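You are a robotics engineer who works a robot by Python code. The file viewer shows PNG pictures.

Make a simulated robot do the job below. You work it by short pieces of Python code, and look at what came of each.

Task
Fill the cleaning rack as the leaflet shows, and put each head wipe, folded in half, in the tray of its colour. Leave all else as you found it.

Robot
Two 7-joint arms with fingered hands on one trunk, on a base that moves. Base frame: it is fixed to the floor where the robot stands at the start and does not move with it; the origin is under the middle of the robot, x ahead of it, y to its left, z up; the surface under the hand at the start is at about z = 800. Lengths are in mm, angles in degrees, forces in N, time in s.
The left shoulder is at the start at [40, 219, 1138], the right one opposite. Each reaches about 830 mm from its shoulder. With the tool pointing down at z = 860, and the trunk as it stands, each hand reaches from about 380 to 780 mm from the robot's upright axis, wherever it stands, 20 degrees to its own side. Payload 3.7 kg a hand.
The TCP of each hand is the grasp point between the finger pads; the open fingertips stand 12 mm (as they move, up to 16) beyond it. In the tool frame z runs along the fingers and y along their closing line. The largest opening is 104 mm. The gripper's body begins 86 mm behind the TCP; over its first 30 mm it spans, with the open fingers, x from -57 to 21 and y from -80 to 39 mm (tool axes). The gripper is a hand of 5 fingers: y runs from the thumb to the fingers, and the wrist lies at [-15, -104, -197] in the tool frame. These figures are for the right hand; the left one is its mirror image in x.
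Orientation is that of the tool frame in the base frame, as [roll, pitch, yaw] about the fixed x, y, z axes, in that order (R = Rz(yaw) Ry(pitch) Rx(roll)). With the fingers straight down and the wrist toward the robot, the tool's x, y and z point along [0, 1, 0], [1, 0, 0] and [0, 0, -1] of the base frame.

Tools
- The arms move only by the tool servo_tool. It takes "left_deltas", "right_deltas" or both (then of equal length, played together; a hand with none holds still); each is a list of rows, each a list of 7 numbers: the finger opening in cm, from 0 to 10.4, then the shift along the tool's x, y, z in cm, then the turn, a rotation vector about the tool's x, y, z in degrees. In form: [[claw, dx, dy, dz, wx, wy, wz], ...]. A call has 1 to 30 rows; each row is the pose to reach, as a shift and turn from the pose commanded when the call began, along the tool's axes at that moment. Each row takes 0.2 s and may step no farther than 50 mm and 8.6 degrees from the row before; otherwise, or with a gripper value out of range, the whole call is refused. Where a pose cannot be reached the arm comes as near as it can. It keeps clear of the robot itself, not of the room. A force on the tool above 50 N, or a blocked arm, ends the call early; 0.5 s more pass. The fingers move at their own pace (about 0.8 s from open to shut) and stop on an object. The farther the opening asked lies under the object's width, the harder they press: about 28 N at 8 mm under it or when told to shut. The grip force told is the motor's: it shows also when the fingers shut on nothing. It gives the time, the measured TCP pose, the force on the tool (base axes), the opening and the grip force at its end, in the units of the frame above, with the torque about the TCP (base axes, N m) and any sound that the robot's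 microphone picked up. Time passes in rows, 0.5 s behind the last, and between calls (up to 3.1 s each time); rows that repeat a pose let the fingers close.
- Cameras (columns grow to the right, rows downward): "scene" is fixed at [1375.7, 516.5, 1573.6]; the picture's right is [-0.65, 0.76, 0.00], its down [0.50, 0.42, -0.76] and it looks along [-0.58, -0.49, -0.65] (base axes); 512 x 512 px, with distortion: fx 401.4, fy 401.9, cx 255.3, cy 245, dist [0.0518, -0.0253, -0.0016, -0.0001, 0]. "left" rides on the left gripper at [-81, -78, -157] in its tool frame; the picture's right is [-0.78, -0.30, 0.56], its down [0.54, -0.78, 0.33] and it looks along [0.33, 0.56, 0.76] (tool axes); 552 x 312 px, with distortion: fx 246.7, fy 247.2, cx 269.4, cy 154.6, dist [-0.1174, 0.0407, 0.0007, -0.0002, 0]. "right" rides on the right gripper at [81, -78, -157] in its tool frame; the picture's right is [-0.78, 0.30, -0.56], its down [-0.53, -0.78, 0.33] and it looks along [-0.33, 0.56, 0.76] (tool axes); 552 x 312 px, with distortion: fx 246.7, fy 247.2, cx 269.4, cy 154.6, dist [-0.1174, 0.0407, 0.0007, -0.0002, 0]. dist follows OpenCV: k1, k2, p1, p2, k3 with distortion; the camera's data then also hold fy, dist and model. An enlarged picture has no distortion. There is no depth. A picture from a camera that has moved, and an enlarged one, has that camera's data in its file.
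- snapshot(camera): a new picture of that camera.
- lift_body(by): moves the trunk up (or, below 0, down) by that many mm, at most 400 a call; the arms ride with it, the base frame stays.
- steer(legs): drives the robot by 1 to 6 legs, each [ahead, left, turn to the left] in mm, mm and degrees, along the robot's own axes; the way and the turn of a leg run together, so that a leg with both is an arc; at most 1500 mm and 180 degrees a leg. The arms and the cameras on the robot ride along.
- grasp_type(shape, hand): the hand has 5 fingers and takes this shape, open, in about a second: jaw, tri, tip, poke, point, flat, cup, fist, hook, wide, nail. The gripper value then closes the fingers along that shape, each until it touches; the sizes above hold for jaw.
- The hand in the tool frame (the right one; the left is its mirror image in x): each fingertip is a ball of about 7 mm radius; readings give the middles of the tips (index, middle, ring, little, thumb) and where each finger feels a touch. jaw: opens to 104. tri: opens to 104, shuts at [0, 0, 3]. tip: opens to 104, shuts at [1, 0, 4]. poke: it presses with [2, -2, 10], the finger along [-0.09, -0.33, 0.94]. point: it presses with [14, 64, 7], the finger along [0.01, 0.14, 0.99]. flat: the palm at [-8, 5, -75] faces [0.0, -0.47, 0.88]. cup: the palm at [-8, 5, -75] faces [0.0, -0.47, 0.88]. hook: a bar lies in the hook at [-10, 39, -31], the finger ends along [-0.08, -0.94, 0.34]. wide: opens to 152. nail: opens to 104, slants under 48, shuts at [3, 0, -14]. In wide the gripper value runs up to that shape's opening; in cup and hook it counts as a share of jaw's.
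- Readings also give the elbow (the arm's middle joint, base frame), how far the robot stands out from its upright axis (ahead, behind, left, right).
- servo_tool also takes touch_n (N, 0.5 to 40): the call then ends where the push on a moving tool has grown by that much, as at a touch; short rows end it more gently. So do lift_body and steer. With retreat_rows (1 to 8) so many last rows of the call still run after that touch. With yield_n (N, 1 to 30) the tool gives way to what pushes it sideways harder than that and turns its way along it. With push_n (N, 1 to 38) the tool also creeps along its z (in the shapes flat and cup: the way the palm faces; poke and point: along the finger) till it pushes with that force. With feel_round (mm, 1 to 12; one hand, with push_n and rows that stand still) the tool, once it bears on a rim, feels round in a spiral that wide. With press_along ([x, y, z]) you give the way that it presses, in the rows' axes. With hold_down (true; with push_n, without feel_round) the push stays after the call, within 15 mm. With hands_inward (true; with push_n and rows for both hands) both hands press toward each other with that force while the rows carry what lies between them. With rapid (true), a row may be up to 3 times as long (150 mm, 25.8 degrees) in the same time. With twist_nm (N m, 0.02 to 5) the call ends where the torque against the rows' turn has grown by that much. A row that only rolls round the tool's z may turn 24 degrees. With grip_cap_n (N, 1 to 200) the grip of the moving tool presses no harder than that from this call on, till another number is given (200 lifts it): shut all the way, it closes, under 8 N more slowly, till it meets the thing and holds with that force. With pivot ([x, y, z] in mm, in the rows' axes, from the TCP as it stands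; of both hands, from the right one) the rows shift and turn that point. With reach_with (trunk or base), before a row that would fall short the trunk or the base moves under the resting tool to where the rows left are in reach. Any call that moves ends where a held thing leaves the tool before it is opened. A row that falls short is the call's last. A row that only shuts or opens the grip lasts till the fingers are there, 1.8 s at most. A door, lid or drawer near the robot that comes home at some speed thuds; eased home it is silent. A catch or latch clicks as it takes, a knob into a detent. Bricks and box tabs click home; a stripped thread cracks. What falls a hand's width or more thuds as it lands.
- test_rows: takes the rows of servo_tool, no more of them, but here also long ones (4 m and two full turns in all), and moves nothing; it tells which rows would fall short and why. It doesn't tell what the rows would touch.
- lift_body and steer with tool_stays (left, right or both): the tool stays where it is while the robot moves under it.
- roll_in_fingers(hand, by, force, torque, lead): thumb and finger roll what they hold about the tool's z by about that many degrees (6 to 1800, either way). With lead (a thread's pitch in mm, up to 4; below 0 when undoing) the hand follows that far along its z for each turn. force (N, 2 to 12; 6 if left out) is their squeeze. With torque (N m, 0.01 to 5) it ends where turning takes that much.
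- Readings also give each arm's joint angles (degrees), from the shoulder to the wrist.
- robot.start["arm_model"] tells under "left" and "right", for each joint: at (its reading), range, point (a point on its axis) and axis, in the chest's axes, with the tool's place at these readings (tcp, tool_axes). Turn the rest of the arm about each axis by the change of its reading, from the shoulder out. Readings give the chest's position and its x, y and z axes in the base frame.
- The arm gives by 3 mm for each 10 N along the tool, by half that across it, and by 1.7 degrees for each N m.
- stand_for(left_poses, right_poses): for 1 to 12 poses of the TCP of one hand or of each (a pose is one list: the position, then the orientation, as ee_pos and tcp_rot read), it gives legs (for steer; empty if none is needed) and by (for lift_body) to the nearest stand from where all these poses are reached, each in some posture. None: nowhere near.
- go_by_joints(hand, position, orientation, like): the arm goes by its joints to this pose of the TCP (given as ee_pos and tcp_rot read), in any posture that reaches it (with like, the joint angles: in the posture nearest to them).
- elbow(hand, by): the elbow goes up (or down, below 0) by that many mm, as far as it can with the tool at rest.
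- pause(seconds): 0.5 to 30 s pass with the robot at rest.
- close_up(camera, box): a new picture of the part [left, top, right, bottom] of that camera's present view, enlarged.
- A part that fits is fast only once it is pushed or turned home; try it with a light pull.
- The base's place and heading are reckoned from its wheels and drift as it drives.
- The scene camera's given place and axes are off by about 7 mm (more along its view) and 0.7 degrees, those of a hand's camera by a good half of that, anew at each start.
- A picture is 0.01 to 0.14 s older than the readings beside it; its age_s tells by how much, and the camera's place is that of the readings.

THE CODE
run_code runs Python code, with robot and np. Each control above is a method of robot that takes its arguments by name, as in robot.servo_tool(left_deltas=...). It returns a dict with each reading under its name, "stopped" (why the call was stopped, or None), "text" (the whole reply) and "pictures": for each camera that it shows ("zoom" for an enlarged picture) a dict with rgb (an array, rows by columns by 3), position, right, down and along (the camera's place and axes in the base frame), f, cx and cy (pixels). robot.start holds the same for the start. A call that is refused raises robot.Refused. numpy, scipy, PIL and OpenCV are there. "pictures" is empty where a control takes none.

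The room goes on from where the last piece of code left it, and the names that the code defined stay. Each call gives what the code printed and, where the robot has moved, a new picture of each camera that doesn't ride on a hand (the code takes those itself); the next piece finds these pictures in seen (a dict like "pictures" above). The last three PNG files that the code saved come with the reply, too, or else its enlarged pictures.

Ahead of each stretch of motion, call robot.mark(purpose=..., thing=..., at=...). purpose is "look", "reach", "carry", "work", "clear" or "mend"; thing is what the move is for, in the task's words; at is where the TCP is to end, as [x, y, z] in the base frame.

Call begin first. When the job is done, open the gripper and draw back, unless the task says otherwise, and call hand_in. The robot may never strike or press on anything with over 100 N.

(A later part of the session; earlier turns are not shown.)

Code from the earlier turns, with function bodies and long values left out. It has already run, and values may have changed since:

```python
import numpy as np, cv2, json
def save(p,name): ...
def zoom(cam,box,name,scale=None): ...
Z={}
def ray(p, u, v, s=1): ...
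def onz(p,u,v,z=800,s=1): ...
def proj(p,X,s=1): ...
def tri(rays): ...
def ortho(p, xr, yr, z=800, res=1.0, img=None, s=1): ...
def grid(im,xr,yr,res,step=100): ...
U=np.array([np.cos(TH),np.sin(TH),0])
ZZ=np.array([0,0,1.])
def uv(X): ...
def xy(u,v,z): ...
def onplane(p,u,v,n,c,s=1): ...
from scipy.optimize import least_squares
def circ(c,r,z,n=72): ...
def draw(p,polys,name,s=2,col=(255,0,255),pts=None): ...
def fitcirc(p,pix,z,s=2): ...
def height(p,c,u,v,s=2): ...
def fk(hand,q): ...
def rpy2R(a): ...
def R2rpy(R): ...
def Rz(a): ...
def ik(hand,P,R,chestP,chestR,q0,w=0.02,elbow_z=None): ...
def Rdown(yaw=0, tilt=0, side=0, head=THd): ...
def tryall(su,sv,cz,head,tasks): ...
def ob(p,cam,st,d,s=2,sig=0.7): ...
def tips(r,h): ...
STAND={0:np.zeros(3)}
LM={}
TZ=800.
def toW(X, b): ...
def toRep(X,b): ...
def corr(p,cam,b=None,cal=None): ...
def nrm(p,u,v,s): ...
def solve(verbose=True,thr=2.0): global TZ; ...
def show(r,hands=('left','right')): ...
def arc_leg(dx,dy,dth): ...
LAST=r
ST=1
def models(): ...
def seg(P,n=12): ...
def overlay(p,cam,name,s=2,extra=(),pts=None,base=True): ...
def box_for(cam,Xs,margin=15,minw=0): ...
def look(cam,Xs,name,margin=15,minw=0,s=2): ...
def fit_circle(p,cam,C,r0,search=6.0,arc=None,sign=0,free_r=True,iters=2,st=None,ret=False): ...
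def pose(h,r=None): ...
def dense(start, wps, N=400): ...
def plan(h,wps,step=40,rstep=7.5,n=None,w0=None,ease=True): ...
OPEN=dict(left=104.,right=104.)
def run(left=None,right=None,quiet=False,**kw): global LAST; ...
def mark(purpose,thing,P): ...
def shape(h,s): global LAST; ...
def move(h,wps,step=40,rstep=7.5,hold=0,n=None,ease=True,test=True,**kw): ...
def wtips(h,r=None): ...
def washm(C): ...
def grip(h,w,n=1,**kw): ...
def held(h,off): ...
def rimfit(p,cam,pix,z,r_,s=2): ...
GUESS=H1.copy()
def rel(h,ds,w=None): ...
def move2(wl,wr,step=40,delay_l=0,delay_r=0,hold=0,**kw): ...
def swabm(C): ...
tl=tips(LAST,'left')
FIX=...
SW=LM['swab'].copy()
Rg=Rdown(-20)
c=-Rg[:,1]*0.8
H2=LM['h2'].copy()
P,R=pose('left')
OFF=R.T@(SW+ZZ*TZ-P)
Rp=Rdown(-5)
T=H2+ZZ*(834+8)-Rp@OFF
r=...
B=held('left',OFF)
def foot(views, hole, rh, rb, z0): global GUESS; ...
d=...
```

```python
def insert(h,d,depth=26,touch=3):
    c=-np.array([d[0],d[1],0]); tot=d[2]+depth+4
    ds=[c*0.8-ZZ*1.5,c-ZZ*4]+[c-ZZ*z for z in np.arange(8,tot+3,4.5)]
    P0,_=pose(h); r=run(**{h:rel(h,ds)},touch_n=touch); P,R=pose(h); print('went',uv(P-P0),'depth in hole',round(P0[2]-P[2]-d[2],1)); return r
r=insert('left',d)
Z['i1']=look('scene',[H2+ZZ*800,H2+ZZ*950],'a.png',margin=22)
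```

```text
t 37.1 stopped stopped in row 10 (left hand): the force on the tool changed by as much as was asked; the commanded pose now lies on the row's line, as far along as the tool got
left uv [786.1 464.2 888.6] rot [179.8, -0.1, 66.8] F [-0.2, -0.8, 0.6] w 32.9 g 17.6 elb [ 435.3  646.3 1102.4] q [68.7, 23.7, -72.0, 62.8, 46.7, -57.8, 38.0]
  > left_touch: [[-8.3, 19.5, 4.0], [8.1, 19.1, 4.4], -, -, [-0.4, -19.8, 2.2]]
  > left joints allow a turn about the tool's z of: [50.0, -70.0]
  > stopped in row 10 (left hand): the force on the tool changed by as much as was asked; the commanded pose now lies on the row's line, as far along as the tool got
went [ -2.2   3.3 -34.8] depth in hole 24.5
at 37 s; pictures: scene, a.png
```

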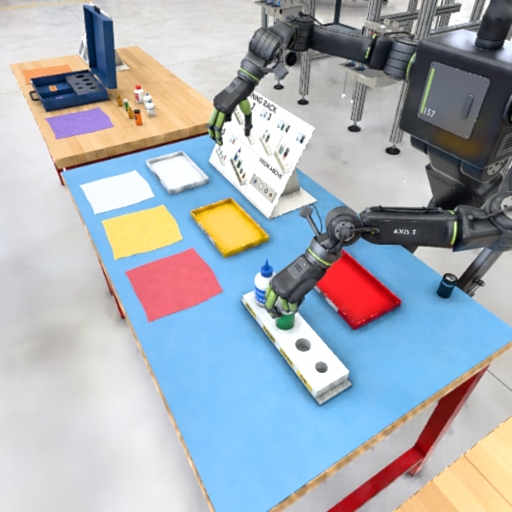

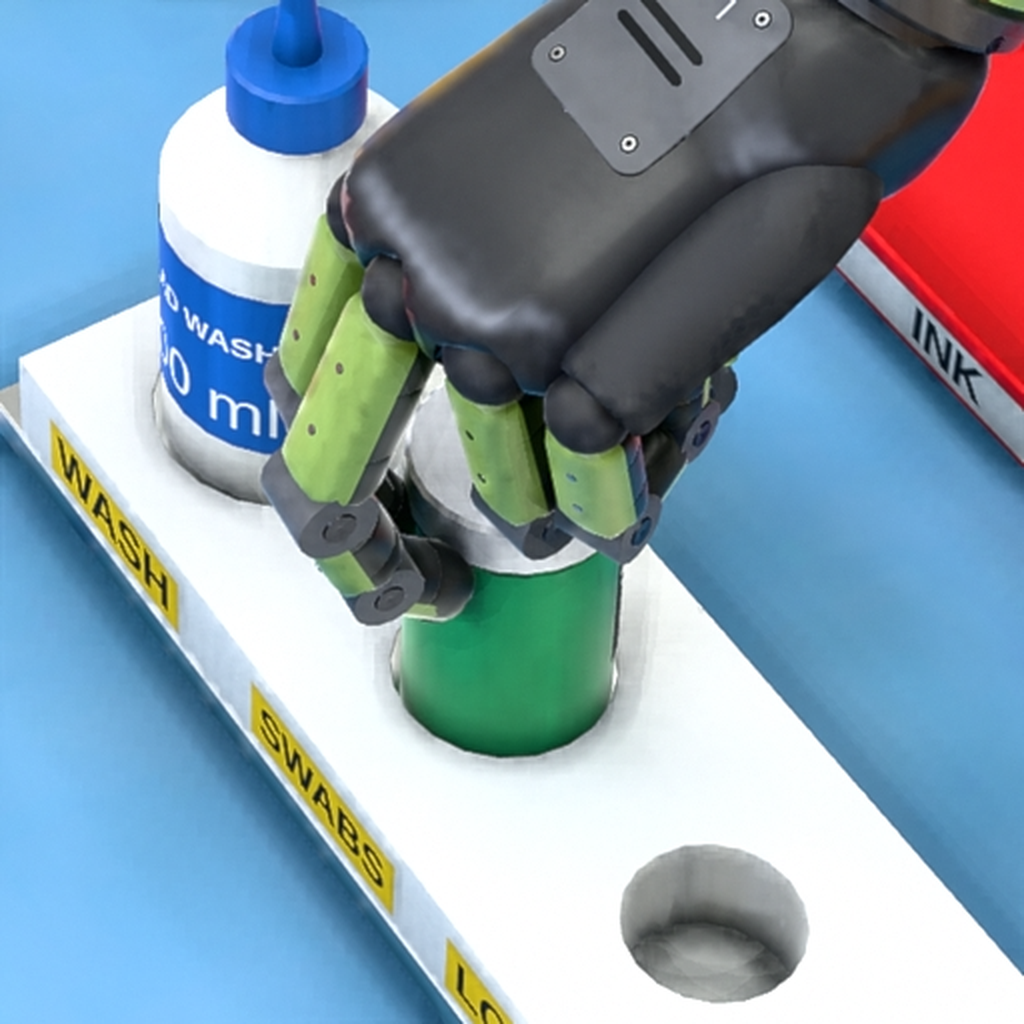

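```python
LO=LM['loupe'].copy(); LO[2]=0; print(uv(LO))
P,R=pose('left')
mark('clear','swab tub',P+ZZ*45)
r=grip('left',58,n=1)
mark('reach','loupe',LO+ZZ*854)
Rg=Rdown(-50)
r=move('left',[(P+ZZ*30,R,60),(xy(740,480,950),Rdown(-10),60),(xy(450,560,935),Rdown(-43),60),(LO+ZZ*888,Rg,58)],step=42)
def loupem(C): 
    C=np.array(C); return [circ(C,16.2,C[2]),circ(C,16.2,C[2]+37),circ(C,16.2,C[2]+46),circ(C,16.2,C[2]+56)]
Z['o1']=look('left',[LO+ZZ*800,LO+ZZ*900],'a.png',margin=45)
overlay(Z['o1'],'left','a.png',extra=loupem(LO+ZZ*TZ),pts=wtips('left'))
Z['o2']=look('scene',[LO+ZZ*800,LO+ZZ*920],'b.png',margin=15)
overlay(Z['o2'],'scene','b.png',extra=loupem(LO+ZZ*TZ),pts=wtips('left'))
```

```text
[377.8 568.8   0. ]
t 38.2 stopped None
left uv [786.  464.1 888.2] rot [179.8, -0.1, 66.8] F [-0.1, 0.0, -0.9] w 58.1 g 0.0 elb [ 435.3  646.3 1102.4] q [68.6, 23.7, -72.0, 62.8, 46.7, -57.8, 38.0]
  > left_mean force: [-0.49, -0.07, 0.4]
  > right_mean force: [-0.22, -0.01, 0.31]
  > left joints allow a turn about the tool's z of: [50.0, -70.0]
t 42.0 stopped None
left uv [380.1 574.1 889.6] rot [179.8, 0.0, 22.0] F [-0.7, 1.0, -0.4] w 58.4 g 0.1 elb [ 141.9  855.9 1223.2] q [41.8, 97.1, -77.5, 141.4, 61.9, -27.2, 3.0]
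  > left joints allow a turn about the tool's z of: [0.0, 0.0]
  world [381.  570.4 889.6] err [3.1 1.6 1.6] rot err 0.2
at 42 s; pictures: scene, a.png, b.png
```

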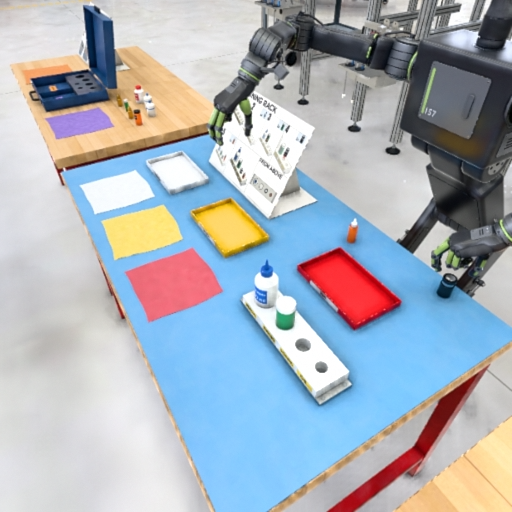

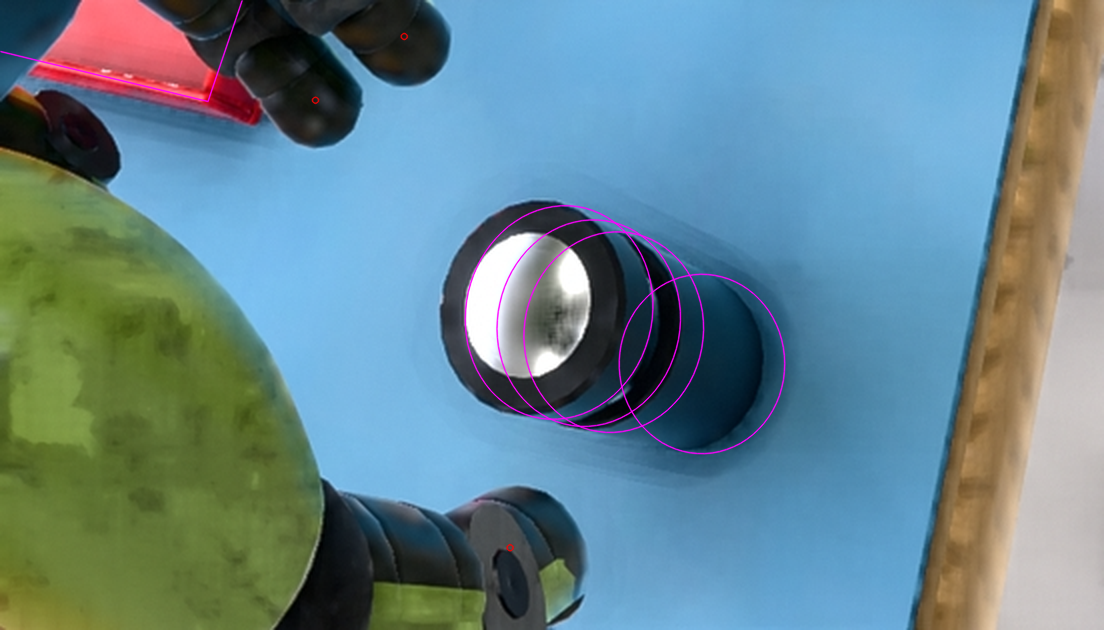

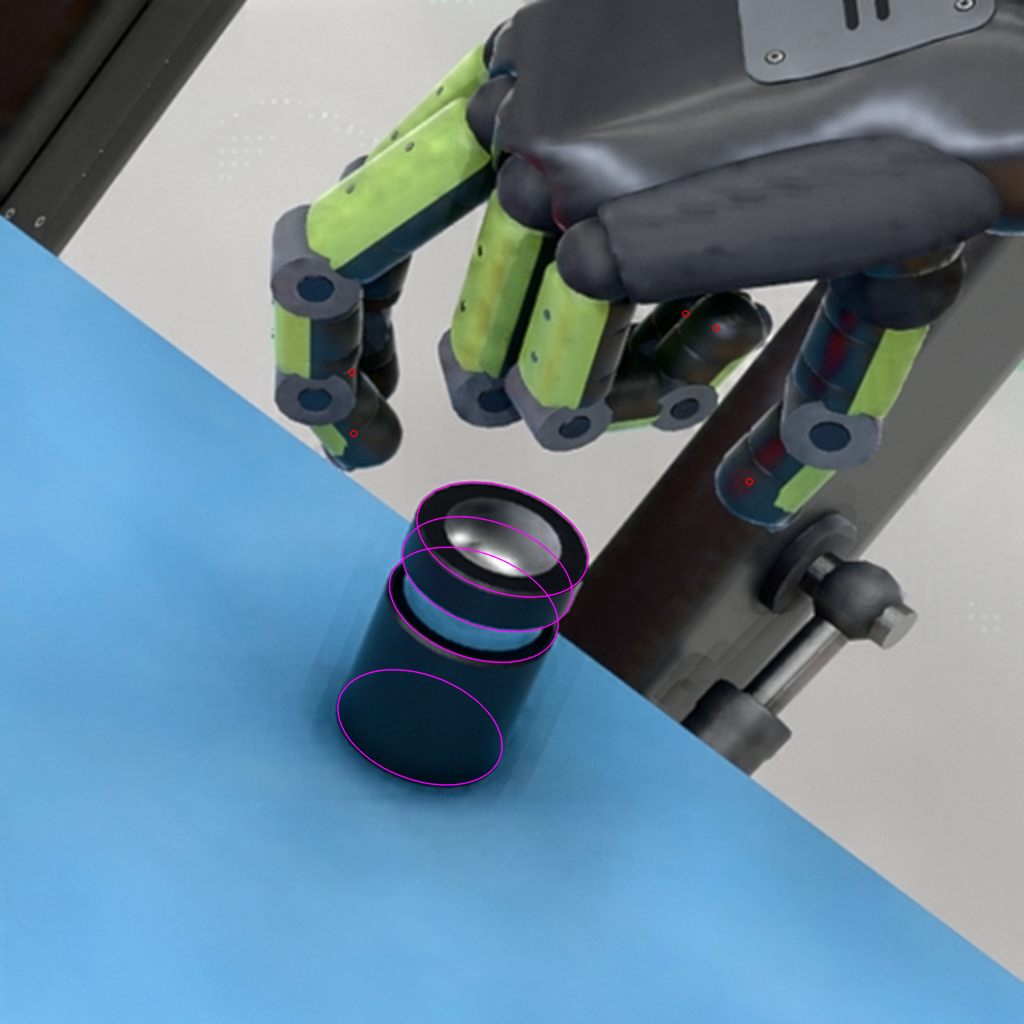

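```python
q=corr(Z['o1'],'left',STAND[ST]); C=onz(q,533,307,TZ+56,2); print(uv(C),uv(LM['loupe']))
GUESS=C; print(uv(rimfit(Z['o1'],'left',[(720,278),(750,310),(763,360),(750,410),(715,445),(690,450)],TZ,16.2)[0]))
LO=C.copy(); LO[2]=0
c=-Rg[:,1]*0.8
r=move('left',[(LO+c+ZZ*870,Rg,52),(LO+c+ZZ*854,Rg,45)],step=18)
if r:
    r=grip('left',20,n=3); print(r['left_fingertips'])
    Z['o2']=look('scene',[LO+ZZ*800,LO+ZZ*900],'b.png',margin=15)
    overlay(Z['o2'],'scene','b.png',extra=loupem(LO+ZZ*TZ),pts=wtips('left'))
    Z['o3']=look('left',[LO+ZZ*800,LO+ZZ*870],'a.png',margin=45)
    overlay(Z['o3'],'left','a.png',extra=loupem(LO+ZZ*TZ),pts=wtips('left'))
```

```text
[381.6 569.4 855.6] [377.8 568.8 855.6]
[381.4 569.2 799.6]
t 43.4 stopped None
left uv [379.4 571.4 853.1] rot [-179.7, 0.3, 22.1] F [0.0, 0.5, -0.2] w 44.0 g 0.1 elb [ 160.   857.9 1200.1] q [39.0, 92.3, -81.1, 137.5, 51.7, -25.1, 8.8]
  > left joints allow a turn about the tool's z of: [0.0, 0.0]
  world [380.2 567.8 853.1] err [-0.9 -2.2 -0.9] rot err 0.44
t 44.9 stopped None
left uv [379.  571.4 853. ] rot [-179.7, 0.3, 22.1] F [0.3, -0.1, 0.0] w 24.3 g 19.2 elb [ 160.1  854.5 1201.1] q [38.9, 92.4, -81.2, 137.6, 51.5, -25.0, 8.9]
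  > left_mean force: [-0.1, 0.02, -0.02]
  > left_touch: [[-5.6, 16.7, 4.3], [8.1, 17.6, 3.0], -, -, [-1.1, -13.8, 1.7]]
  > right_mean force: [0.12, 0.03, 0.07]
  > left joints allow a turn about the tool's z of: [0.0, 0.0]
[[-8.6, 19.4, 4.2], [8.4, 21.5, 3.3], [24.7, -6.4, -64.4], [35.8, -7.8, -68.7], [-1.2, -17.3, 2.1]]
at 45 s; pictures: scene, b.png, a.png
```

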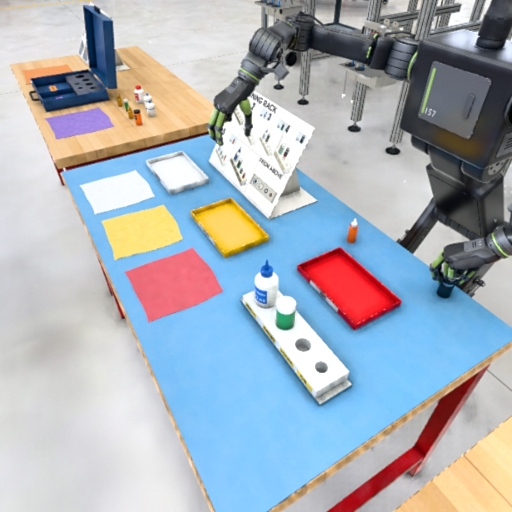

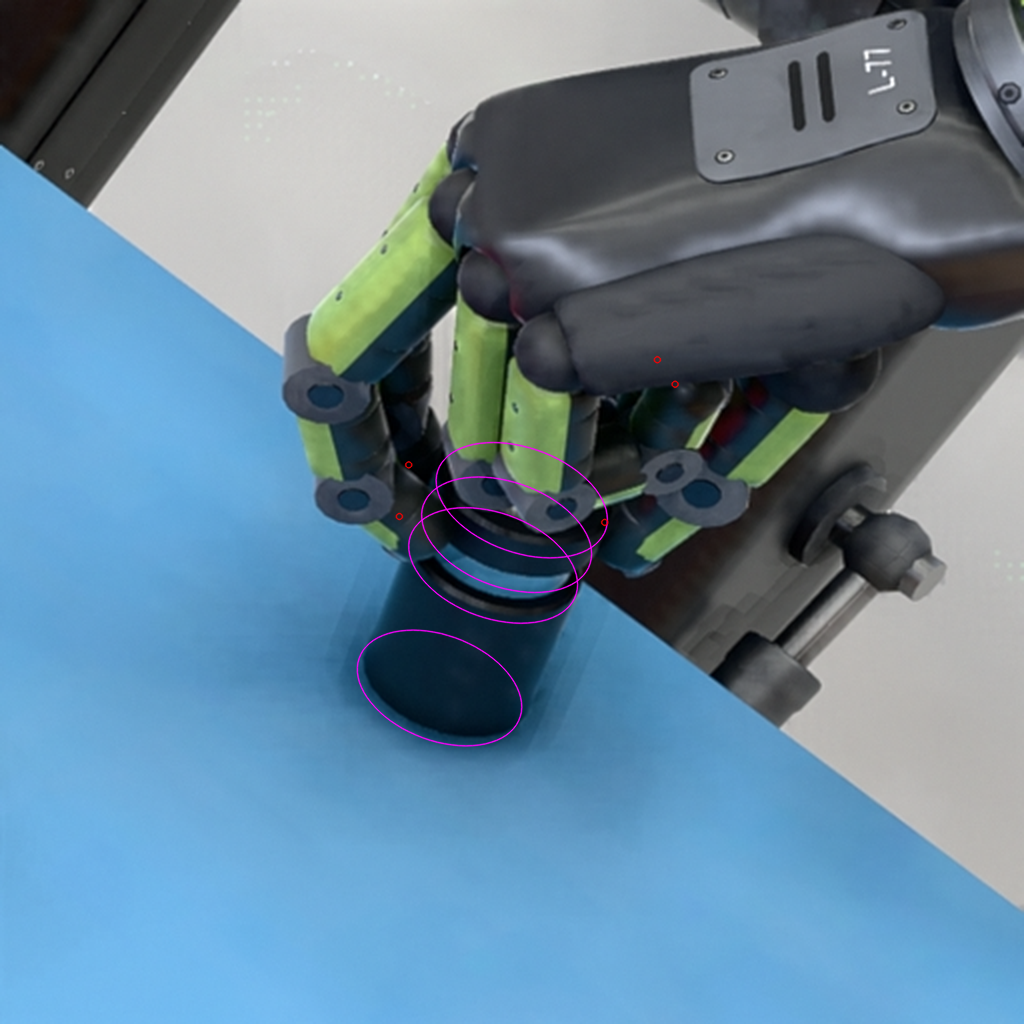

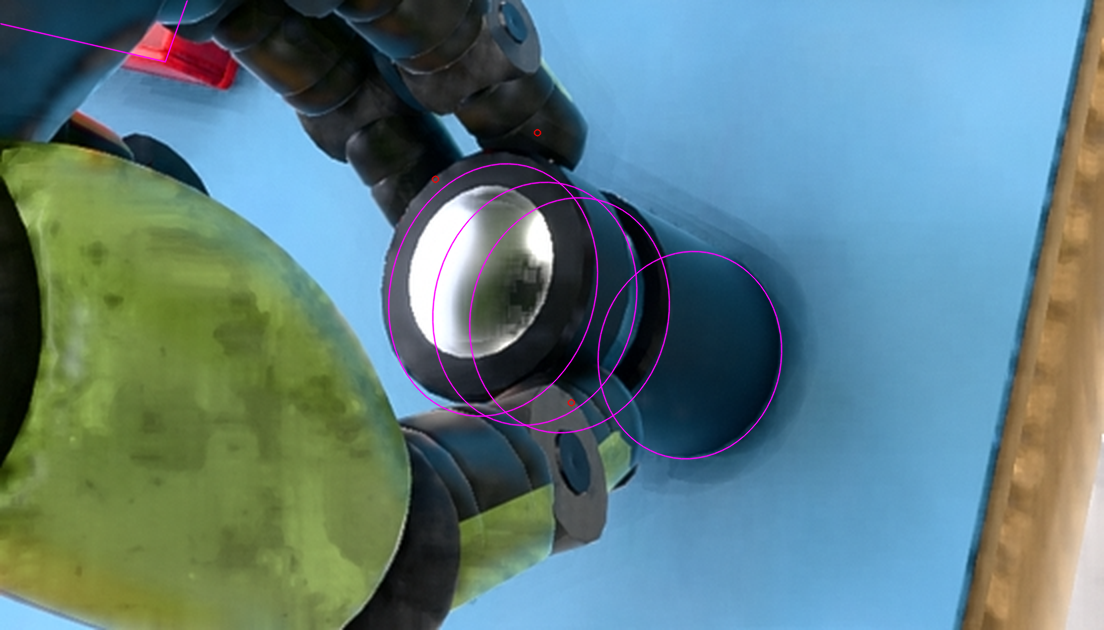

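```python
H3=LM['h3'].copy(); H3[2]=0
P,R=pose('left'); OFF=R.T@(LO+ZZ*TZ-P); print(OFF)
mark('carry','loupe',H3+ZZ*861)
Rp=Rdown(-5); T=H3+ZZ*(834+8)-Rp@OFF
r=move('left',[(P+ZZ*30+U*4,R,20),(xy(470,562,910),Rdown(-40),20),(xy(730,530,906),Rdown(-8),20),(T,Rp,20)],step=40,hold=1)
B=held('left',OFF); print(uv(B-LM['h3']))
Z['i1']=look('scene',[H3+ZZ*810,H3+ZZ*890],'a.png',margin=22)
overlay(Z['i1'],'scene','a.png',extra=loupem(B))
Z['i2']=look('left',[H3+ZZ*810,H3+ZZ*900],'b.png',margin=35)
overlay(Z['i2'],'left','b.png',extra=loupem(B))
```

```text
[ 2.6  0.2 53.4]
t 48.1 stopped None
left uv [783.9 529.5 897. ] rot [180.0, 0.0, 66.7] F [0.3, 0.2, -0.8] w 24.9 g 16.9 elb [ 413.9  686.3 1108.8] q [68.4, 31.5, -70.3, 65.0, 51.7, -56.2, 31.3]
  > left_touch: [[-6.6, 16.3, 4.2], [8.0, 16.5, 3.4], -, -, [-0.2, -15.3, 2.8]]
  > left joints allow a turn about the tool's z of: [50.0, -80.0]
  world [784.6 524.  897. ] err [-2.1 -1.5  1.6] rot err 0.27
[-2.1 -1.5 10.2]
at 48 s; pictures: scene, a.png, b.png
```

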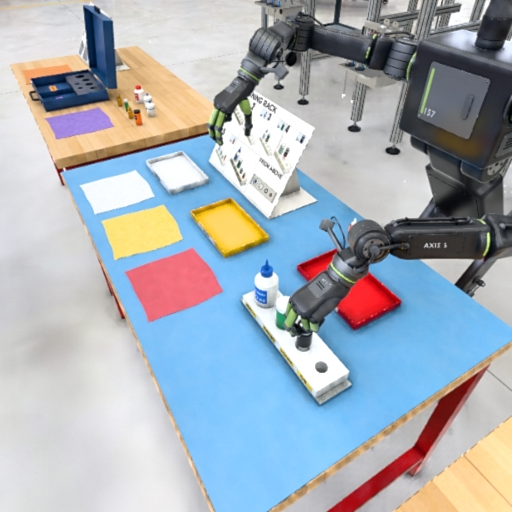

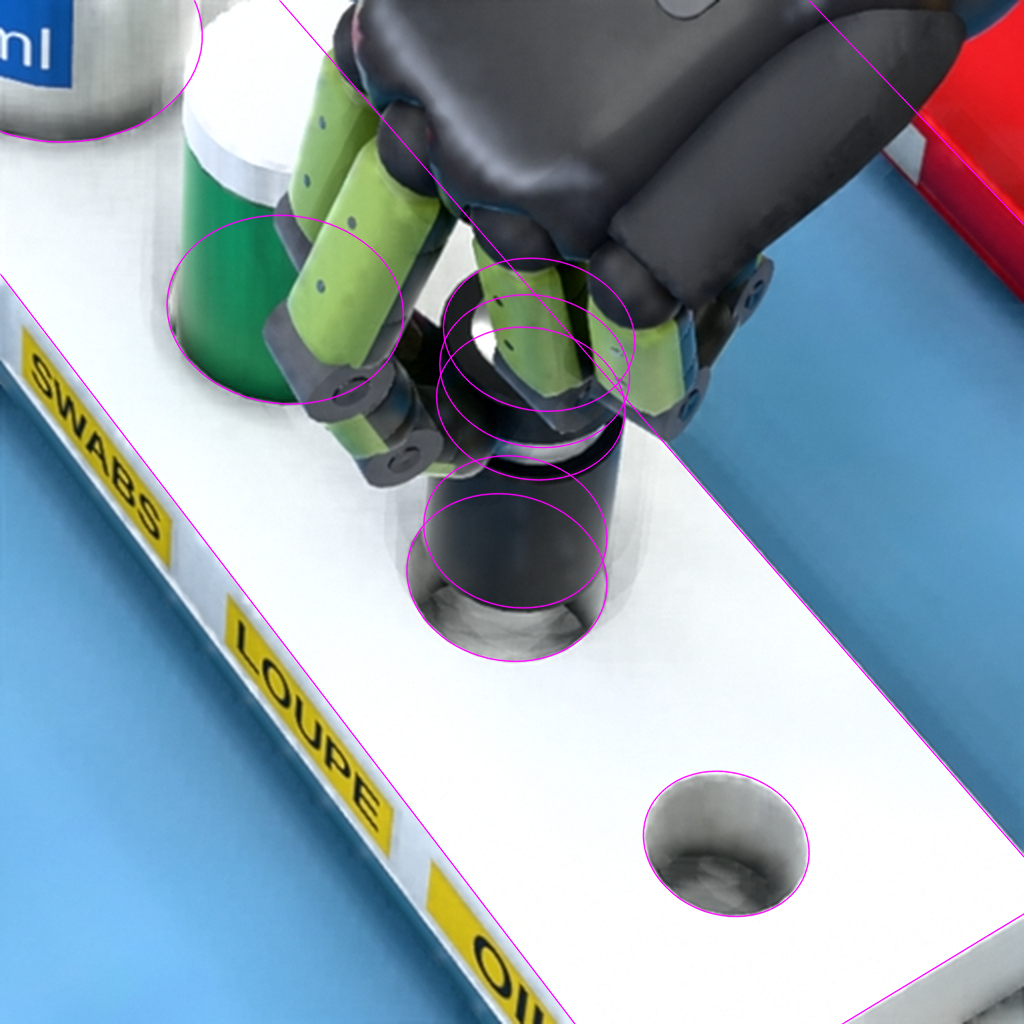

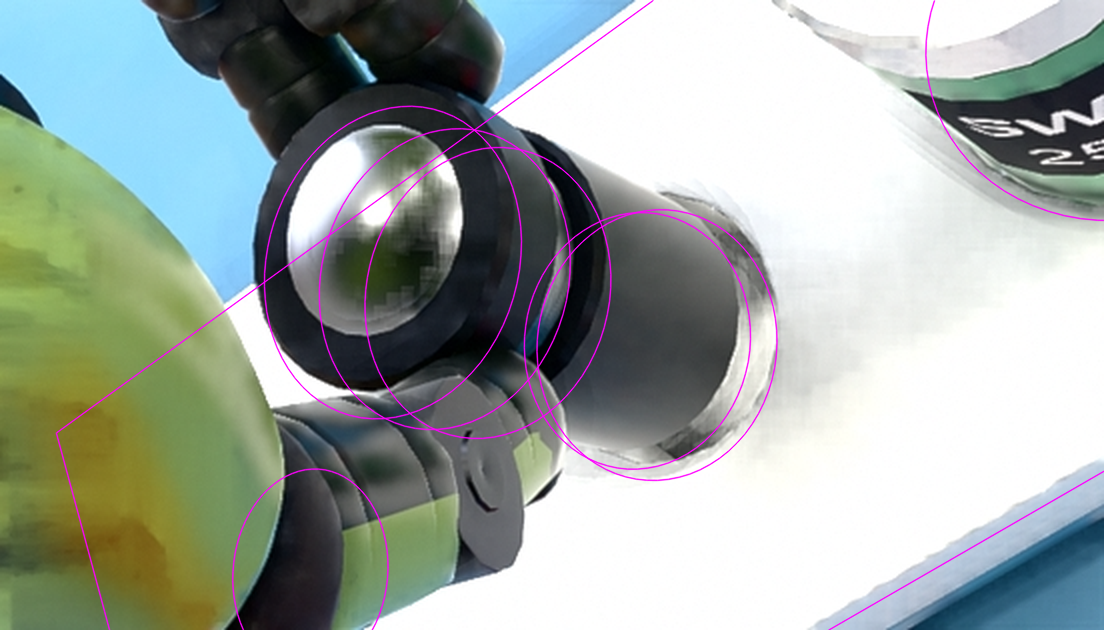

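```python
d=foot([(Z['i1'],'scene',[(424,530),(432,563),(460,592),(495,606),(530,610),(570,598),(597,572),(606,545)],None),
 (Z['i2'],'left',[(700,222),(725,258),(738,300),(735,350),(712,400),(675,433),(635,449)],[(665,192),(715,207),(755,250),(774,310),(765,380),(725,437),(680,460),(630,463)])],'h3',17.5,16.1,B[2])
print(uv(B-LM['h3']))
```

```text
left hole off [ 1.6 -1.3  0. ] 0.6
foot - hole [-1.2 -0.5 11.1] r 16.1 max res 0.2
[-2.1 -1.5 10.2]
at 48 s; pictures: none, as the robot has not moved
```

```python
r=insert('left',d)
Z['i1']=look('scene',[H3+ZZ*800,H3+ZZ*920],'a.png',margin=22)
```

```text
t 50.9 stopped stopped in row 11 (left hand): the force on the tool changed by as much as was asked; the commanded pose now lies on the row's line, as far along as the tool got
left uv [786.9 531.3 860.7] rot [179.9, 0.0, 66.7] F [0.3, -0.6, -0.6] w 25.0 g 18.8 elb [ 415.4  678.8 1091. ] q [65.3, 29.8, -70.3, 61.1, 50.2, -51.9, 30.5]
  > left_touch: [[-6.1, 15.5, 3.8], [7.0, 15.9, 4.5], -, -, [0.3, -15.4, 2.4]]
  > left joints allow a turn about the tool's z of: [50.0, -70.0]
  > stopped in row 11 (left hand): the force on the tool changed by as much as was asked; the commanded pose now lies on the row's line, as far along as the tool got
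went [  3.    1.8 -36.3] depth in hole 25.2
at 51 s; pictures: scene, a.png
```

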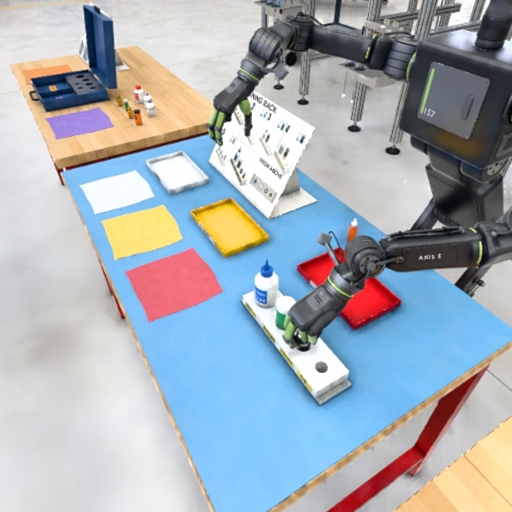

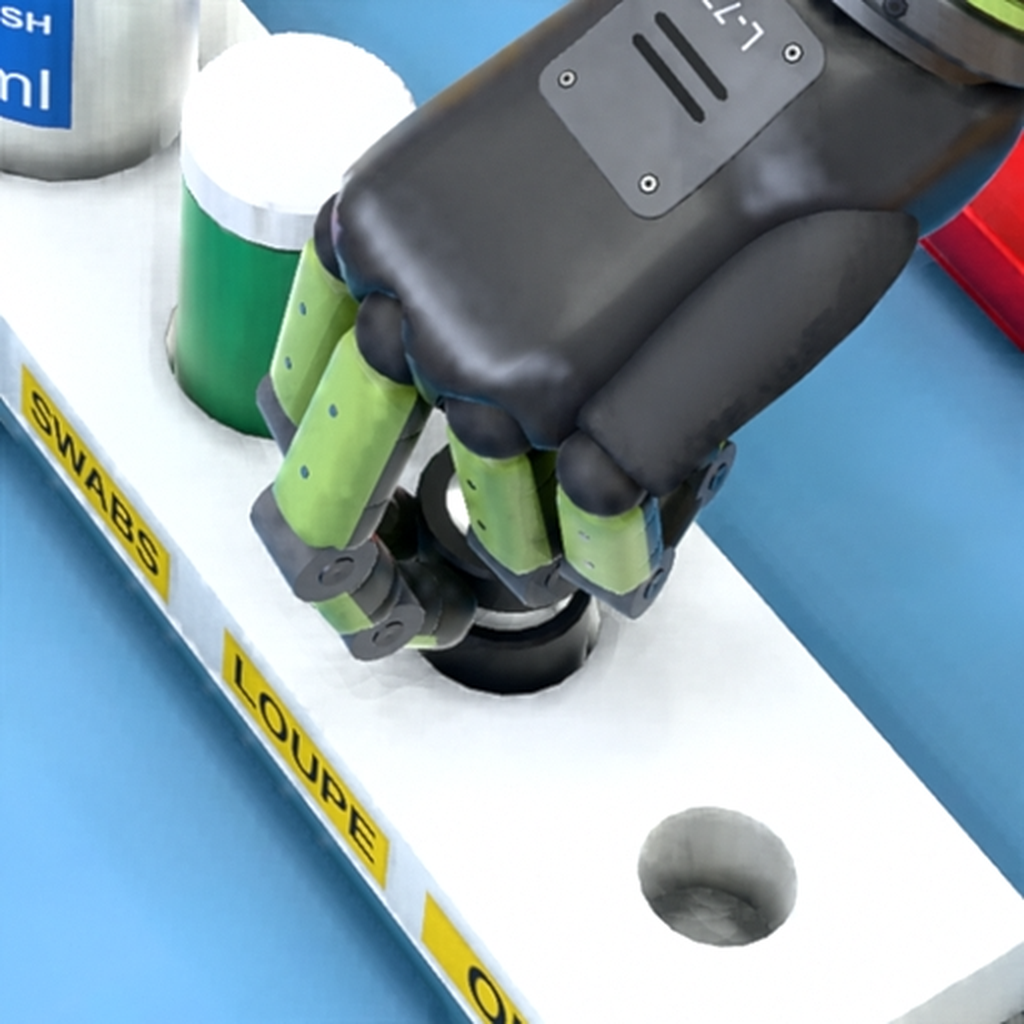

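```python
OI=LM['oiltip'].copy(); OI[2]=0; print(uv(OI))
P,R=pose('left')
mark('clear','loupe',P+ZZ*40)
r=grip('left',48,n=1)
mark('reach','oil bottle',OI+ZZ*850)
Rg=Rdown(-35)
r=move('left',[(P+ZZ*28,R,50),(xy(735,522,925),Rdown(-8),50),(xy(500,350,935),Rdown(-30),50),(OI+ZZ*902,Rg,50)],step=42)
def oilm(C): 
    C=np.array(C); return [circ(C,12.2,C[2]),circ(C,12.2,C[2]+54),circ(C,8,C[2]+66),circ(C,1.5,C[2]+83)]
Z['p1']=look('left',[OI+ZZ*800,OI+ZZ*910],'a.png',margin=45)
overlay(Z['p1'],'left','a.png',extra=oilm(OI+ZZ*TZ),pts=wtips('left'))
Z['p2']=look('scene',[OI+ZZ*800,OI+ZZ*930],'b.png',margin=15)
overlay(Z['p2'],'scene','b.png',extra=oilm(OI+ZZ*TZ),pts=wtips('left'))
```

```text
[437.3 291.    0. ]
t 53.1 stopped None
left uv [784.9 530.  861.6] rot [179.9, 0.0, 66.7] F [0.5, 0.2, 0.5] w 48.3 g 0.0 elb [ 417.1  678.6 1089.1] q [65.2, 30.0, -70.3, 61.5, 50.0, -52.0, 30.7]
  > left_mean force: [0.13, 0.02, 0.14]
  > right_mean force: [0.08, -0.14, -0.03]
  > left joints allow a turn about the tool's z of: [50.0, -70.0]
t 56.9 stopped None
left uv [438.3 295.5 898.2] rot [179.9, 0.2, 37.0] F [0.6, -0.4, 0.1] w 49.5 g 0.2 elb [ 401.2  654.1 1036.7] q [55.7, 24.9, -83.4, 131.8, 26.8, -87.5, 63.5]
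  > left joints allow a turn about the tool's z of: [240.0, -30.0]
  world [437.9 291.5 898.2] err [ 0.6  0.5 -3.8] rot err 0.23
at 57 s; pictures: scene, a.png, b.png
```

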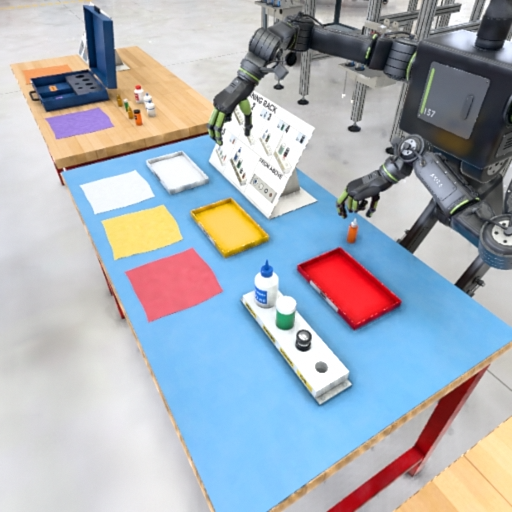

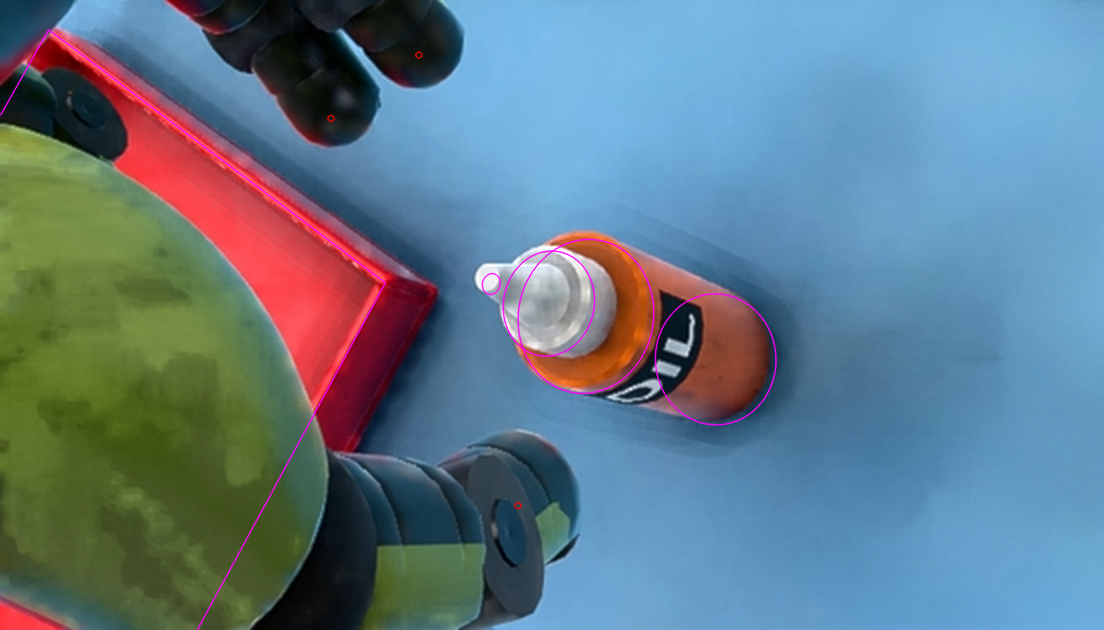

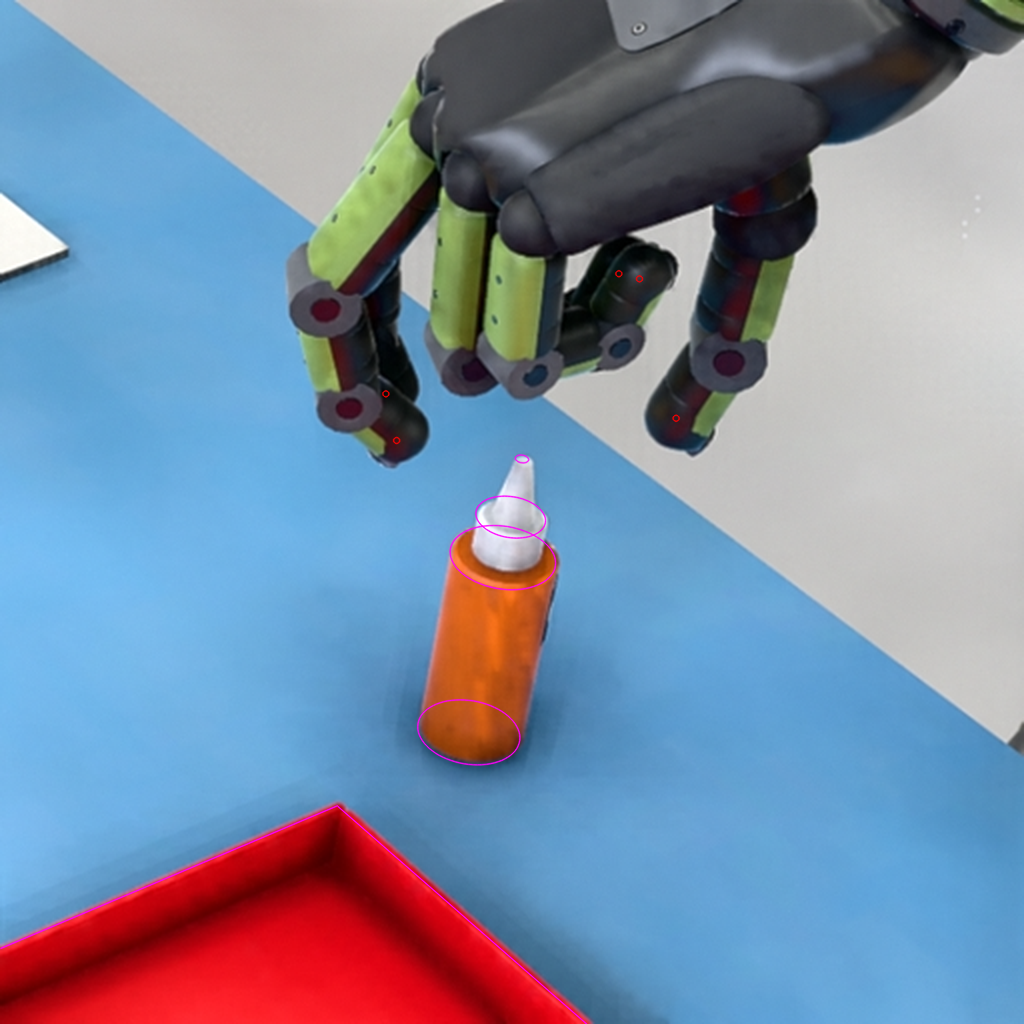

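```python
q=corr(Z['p1'],'left',STAND[ST]); C=onz(q,583,311,TZ+54,2); print(uv(C))
OI=C.copy(); OI[2]=0
c=-Rg[:,1]*0.8
r=move('left',[(OI+c+ZZ*870,Rg,44),(OI+c+ZZ*848,Rg,38)],step=20)
if r and abs(pose('left')[0][2]-848)<3:
    r=grip('left',11,n=3); print(r['left_fingertips'])
Z['p3']=look('left',[OI+ZZ*800,OI+ZZ*890],'a.png',margin=45)
overlay(Z['p3'],'left','a.png',extra=oilm(OI+ZZ*TZ),pts=wtips('left'))
```

```text
[437.6 290.6 853.6]
t 58.3 stopped None
left uv [439.1 296.6 850.5] rot [180.0, -0.3, 37.0] F [0.6, -0.5, 0.8] w 38.8 g 0.0 elb [ 385.4  657.4 1022.9] q [51.3, 26.1, -88.7, 127.1, 19.3, -81.0, 63.6]
  > left joints allow a turn about the tool's z of: [240.0, -40.0]
  world [438.7 292.6 850.5] err [1.7 1.6 2.5] rot err 0.3
t 60.0 stopped None
left uv [439.1 296.7 850.6] rot [180.0, -0.3, 37.0] F [-0.8, -0.8, -1.5] w 17.4 g 22.4 elb [ 384.8  660.8 1019.9] q [51.3, 26.1, -88.7, 127.1, 19.2, -81.0, 63.6]
  > left_mean force: [-0.07, -0.05, 0.17]
  > left_touch: [[-6.4, 11.4, 4.5], [7.3, 10.4, 2.7], -, -, [1.2, -9.6, 2.4]]
  > right_mean force: [0.05, -0.05, -0.1]
  > left joints allow a turn about the tool's z of: [240.0, -40.0]
[[-7.6, 15.7, 4.2], [9.7, 15.4, 2.8], [24.8, -5.9, -63.6], [36.3, -6.7, -69.9], [1.1, -14.7, 3.3]]
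at 60 s; pictures: scene, a.png
```

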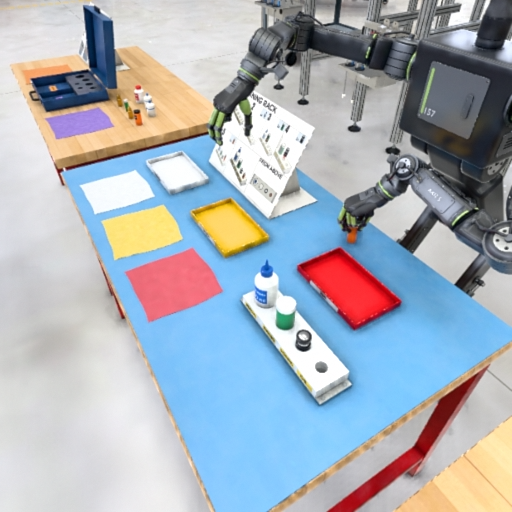

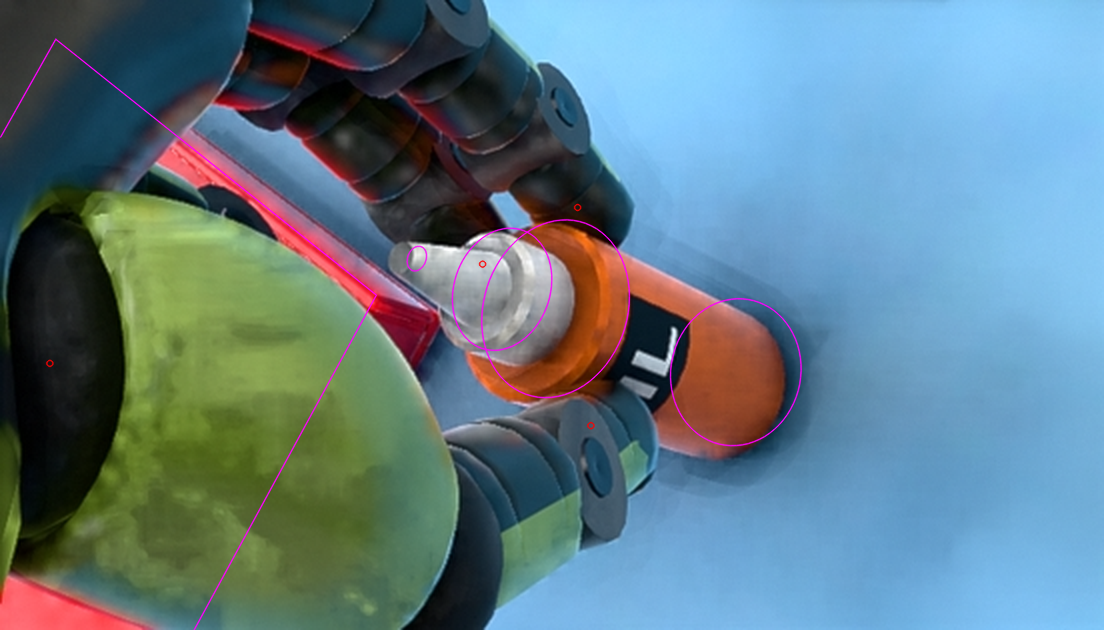

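```python
H4=LM['h4'].copy(); H4[2]=0
P,R=pose('left'); q=corr(Z['p3'],'left',STAND[ST]); GUESS=OI+ZZ*TZ
C,e=rimfit(Z['p3'],'left',[(745,311),(770,335),(784,375),(778,415),(750,448),(715,458)],TZ,12.2); OFF=R.T@(C-P); print(OFF,e)
mark('carry','oil bottle',H4+ZZ*859)
Rp=Rdown(-5); T=H4+ZZ*(834+8)-Rp@OFF
r=move('left',[(P+ZZ*35,R,11),(xy(490,380,906),Rdown(-28),11),(xy(720,585,904),Rdown(-8),11),(T,Rp,11)],step=40,hold=1)
B=held('left',OFF); print(uv(B-LM['h4']))
Z['i1']=look('scene',[H4+ZZ*810,H4+ZZ*890],'a.png',margin=22)
overlay(Z['i1'],'scene','a.png',extra=oilm(B))
Z['i2']=look('left',[H4+ZZ*810,H4+ZZ*900],'b.png',margin=35)
overlay(Z['i2'],'left','b.png',extra=oilm(B))
```

```text
[ 0.6 -0.2 51.1] 0.49773516414925467
t 64.4 stopped None
left uv [785.4 595.2 893.1] rot [179.9, -0.1, 67.0] F [-0.1, 0.4, -0.2] w 17.0 g 21.8 elb [ 399.4  715.5 1113. ] q [68.4, 37.3, -70.6, 62.5, 58.3, -52.3, 23.2]
  > left_touch: [[-7.3, 11.8, 4.0], [5.4, 11.0, 3.8], -, -, [1.1, -11.6, 1.8]]
  > left joints allow a turn about the tool's z of: [40.0, -80.0]
  world [786.4 589.7 893.1] err [-1.  -0.9  0. ] rot err 0.14
[-0.9 -0.8  8.8]
at 64 s; pictures: scene, a.png, b.png
```

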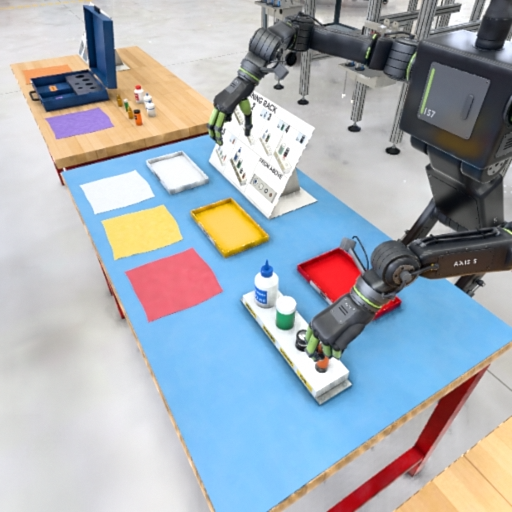

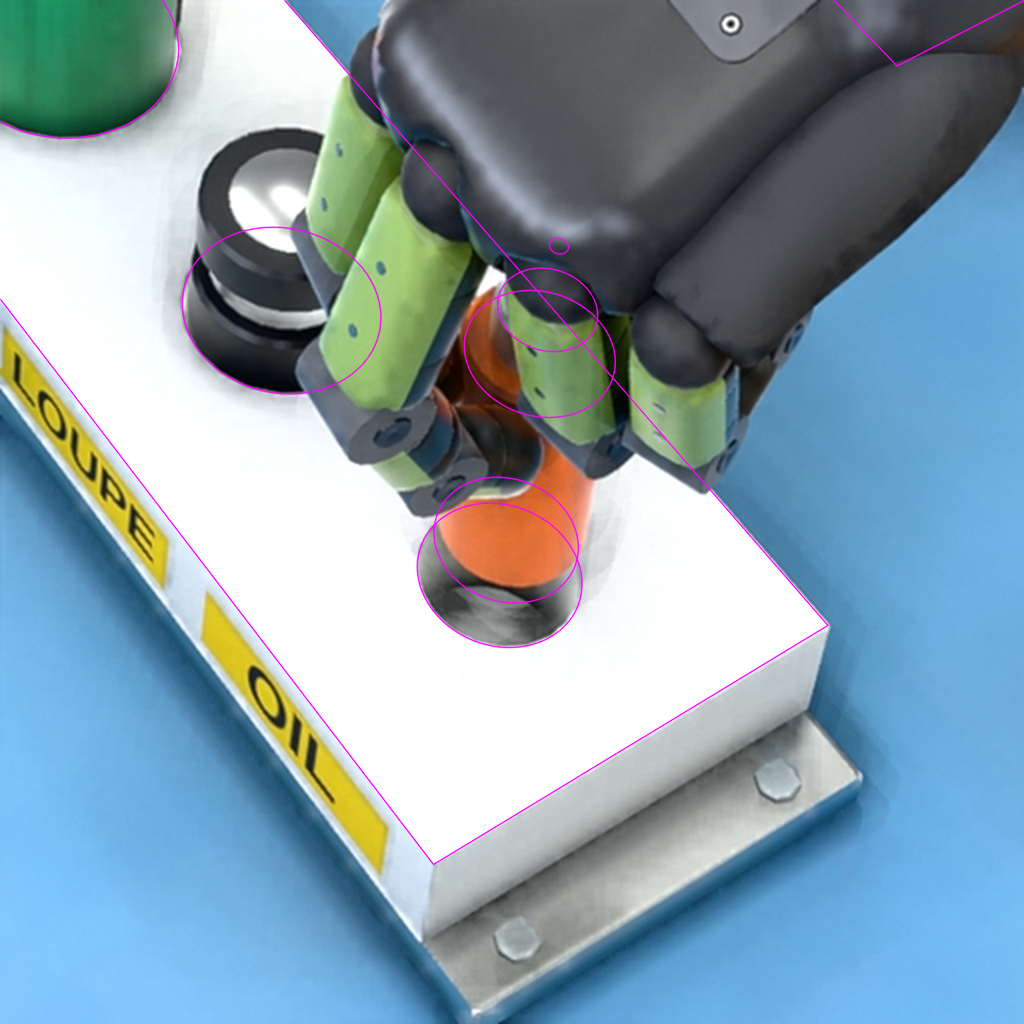

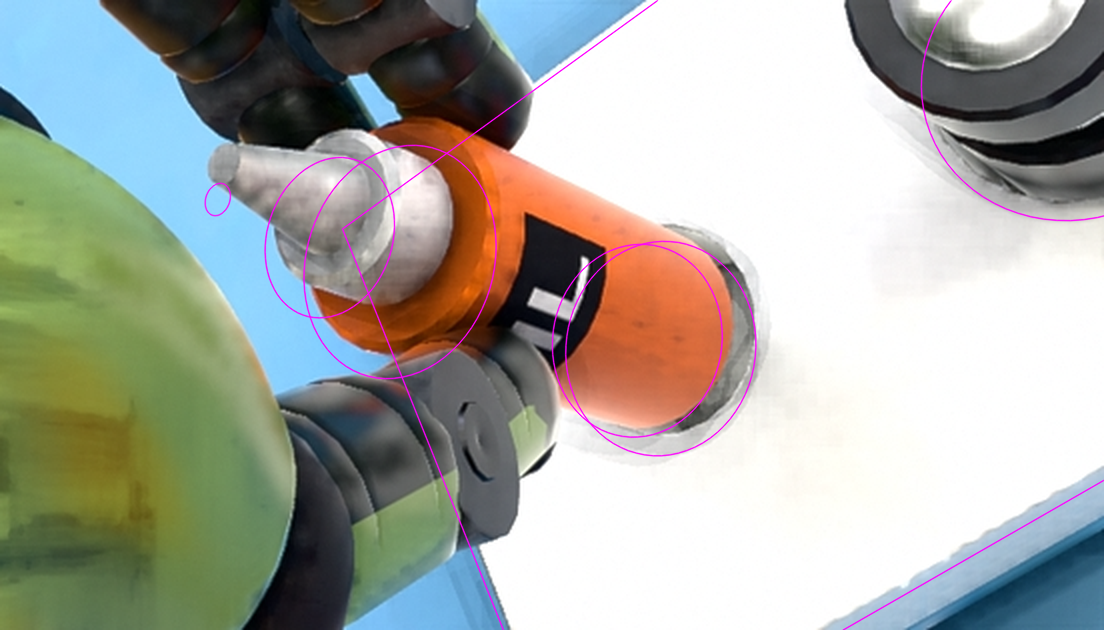

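```python
d=foot([(Z['i1'],'scene',[(440,520),(448,548),(470,572),(500,585),(530,586),(560,574),(578,552)],None),
 (Z['i2'],'left',[(700,250),(722,278),(732,315),(728,355),(710,393),(680,419),(645,429)],[(665,224),(705,232),(740,265),(754,320),(745,370),(715,415),(675,432)])],'h4',13.6,12.1,B[2])
print(uv(B-LM['h4']))
```

```text
left hole off [ 2.  -1.7  0. ] 0.3
foot - hole [-3.  -1.8 10.2] r 12.1 max res 0.5
[-0.9 -0.8  8.8]
at 64 s; pictures: none, as the robot has not moved
```

```python
r=insert('left',d+xy(0.3,0,0))
Z['i1']=look('scene',[H4+ZZ*800,H4+ZZ*920],'a.png',margin=22)
Z['i2']=look('left',[H4+ZZ*810,H4+ZZ*900],'b.png',margin=35)
```

```text
t 67.1 stopped stopped in row 10 (left hand): the force on the tool changed by as much as was asked; the commanded pose now lies on the row's line, as far along as the tool got
left uv [788.9 594.6 856.6] rot [179.9, -0.1, 67.0] F [0.1, 0.4, 0.4] w 18.0 g 24.7 elb [ 402.7  702.6 1097.6] q [65.4, 34.7, -70.3, 57.2, 57.7, -47.9, 21.1]
  > left_touch: [[-6.7, 11.3, 2.4], [8.3, 10.7, 3.2], -, -, [1.0, -10.7, 2.4]]
  > left joints allow a turn about the tool's z of: [40.0, -70.0]
  > stopped in row 10 (left hand): the force on the tool changed by as much as was asked; the commanded pose now lies on the row's line, as far along as the tool got
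went [  3.5  -0.7 -36.5] depth in hole 26.3
at 67 s; pictures: scene, a.png, b.png
```

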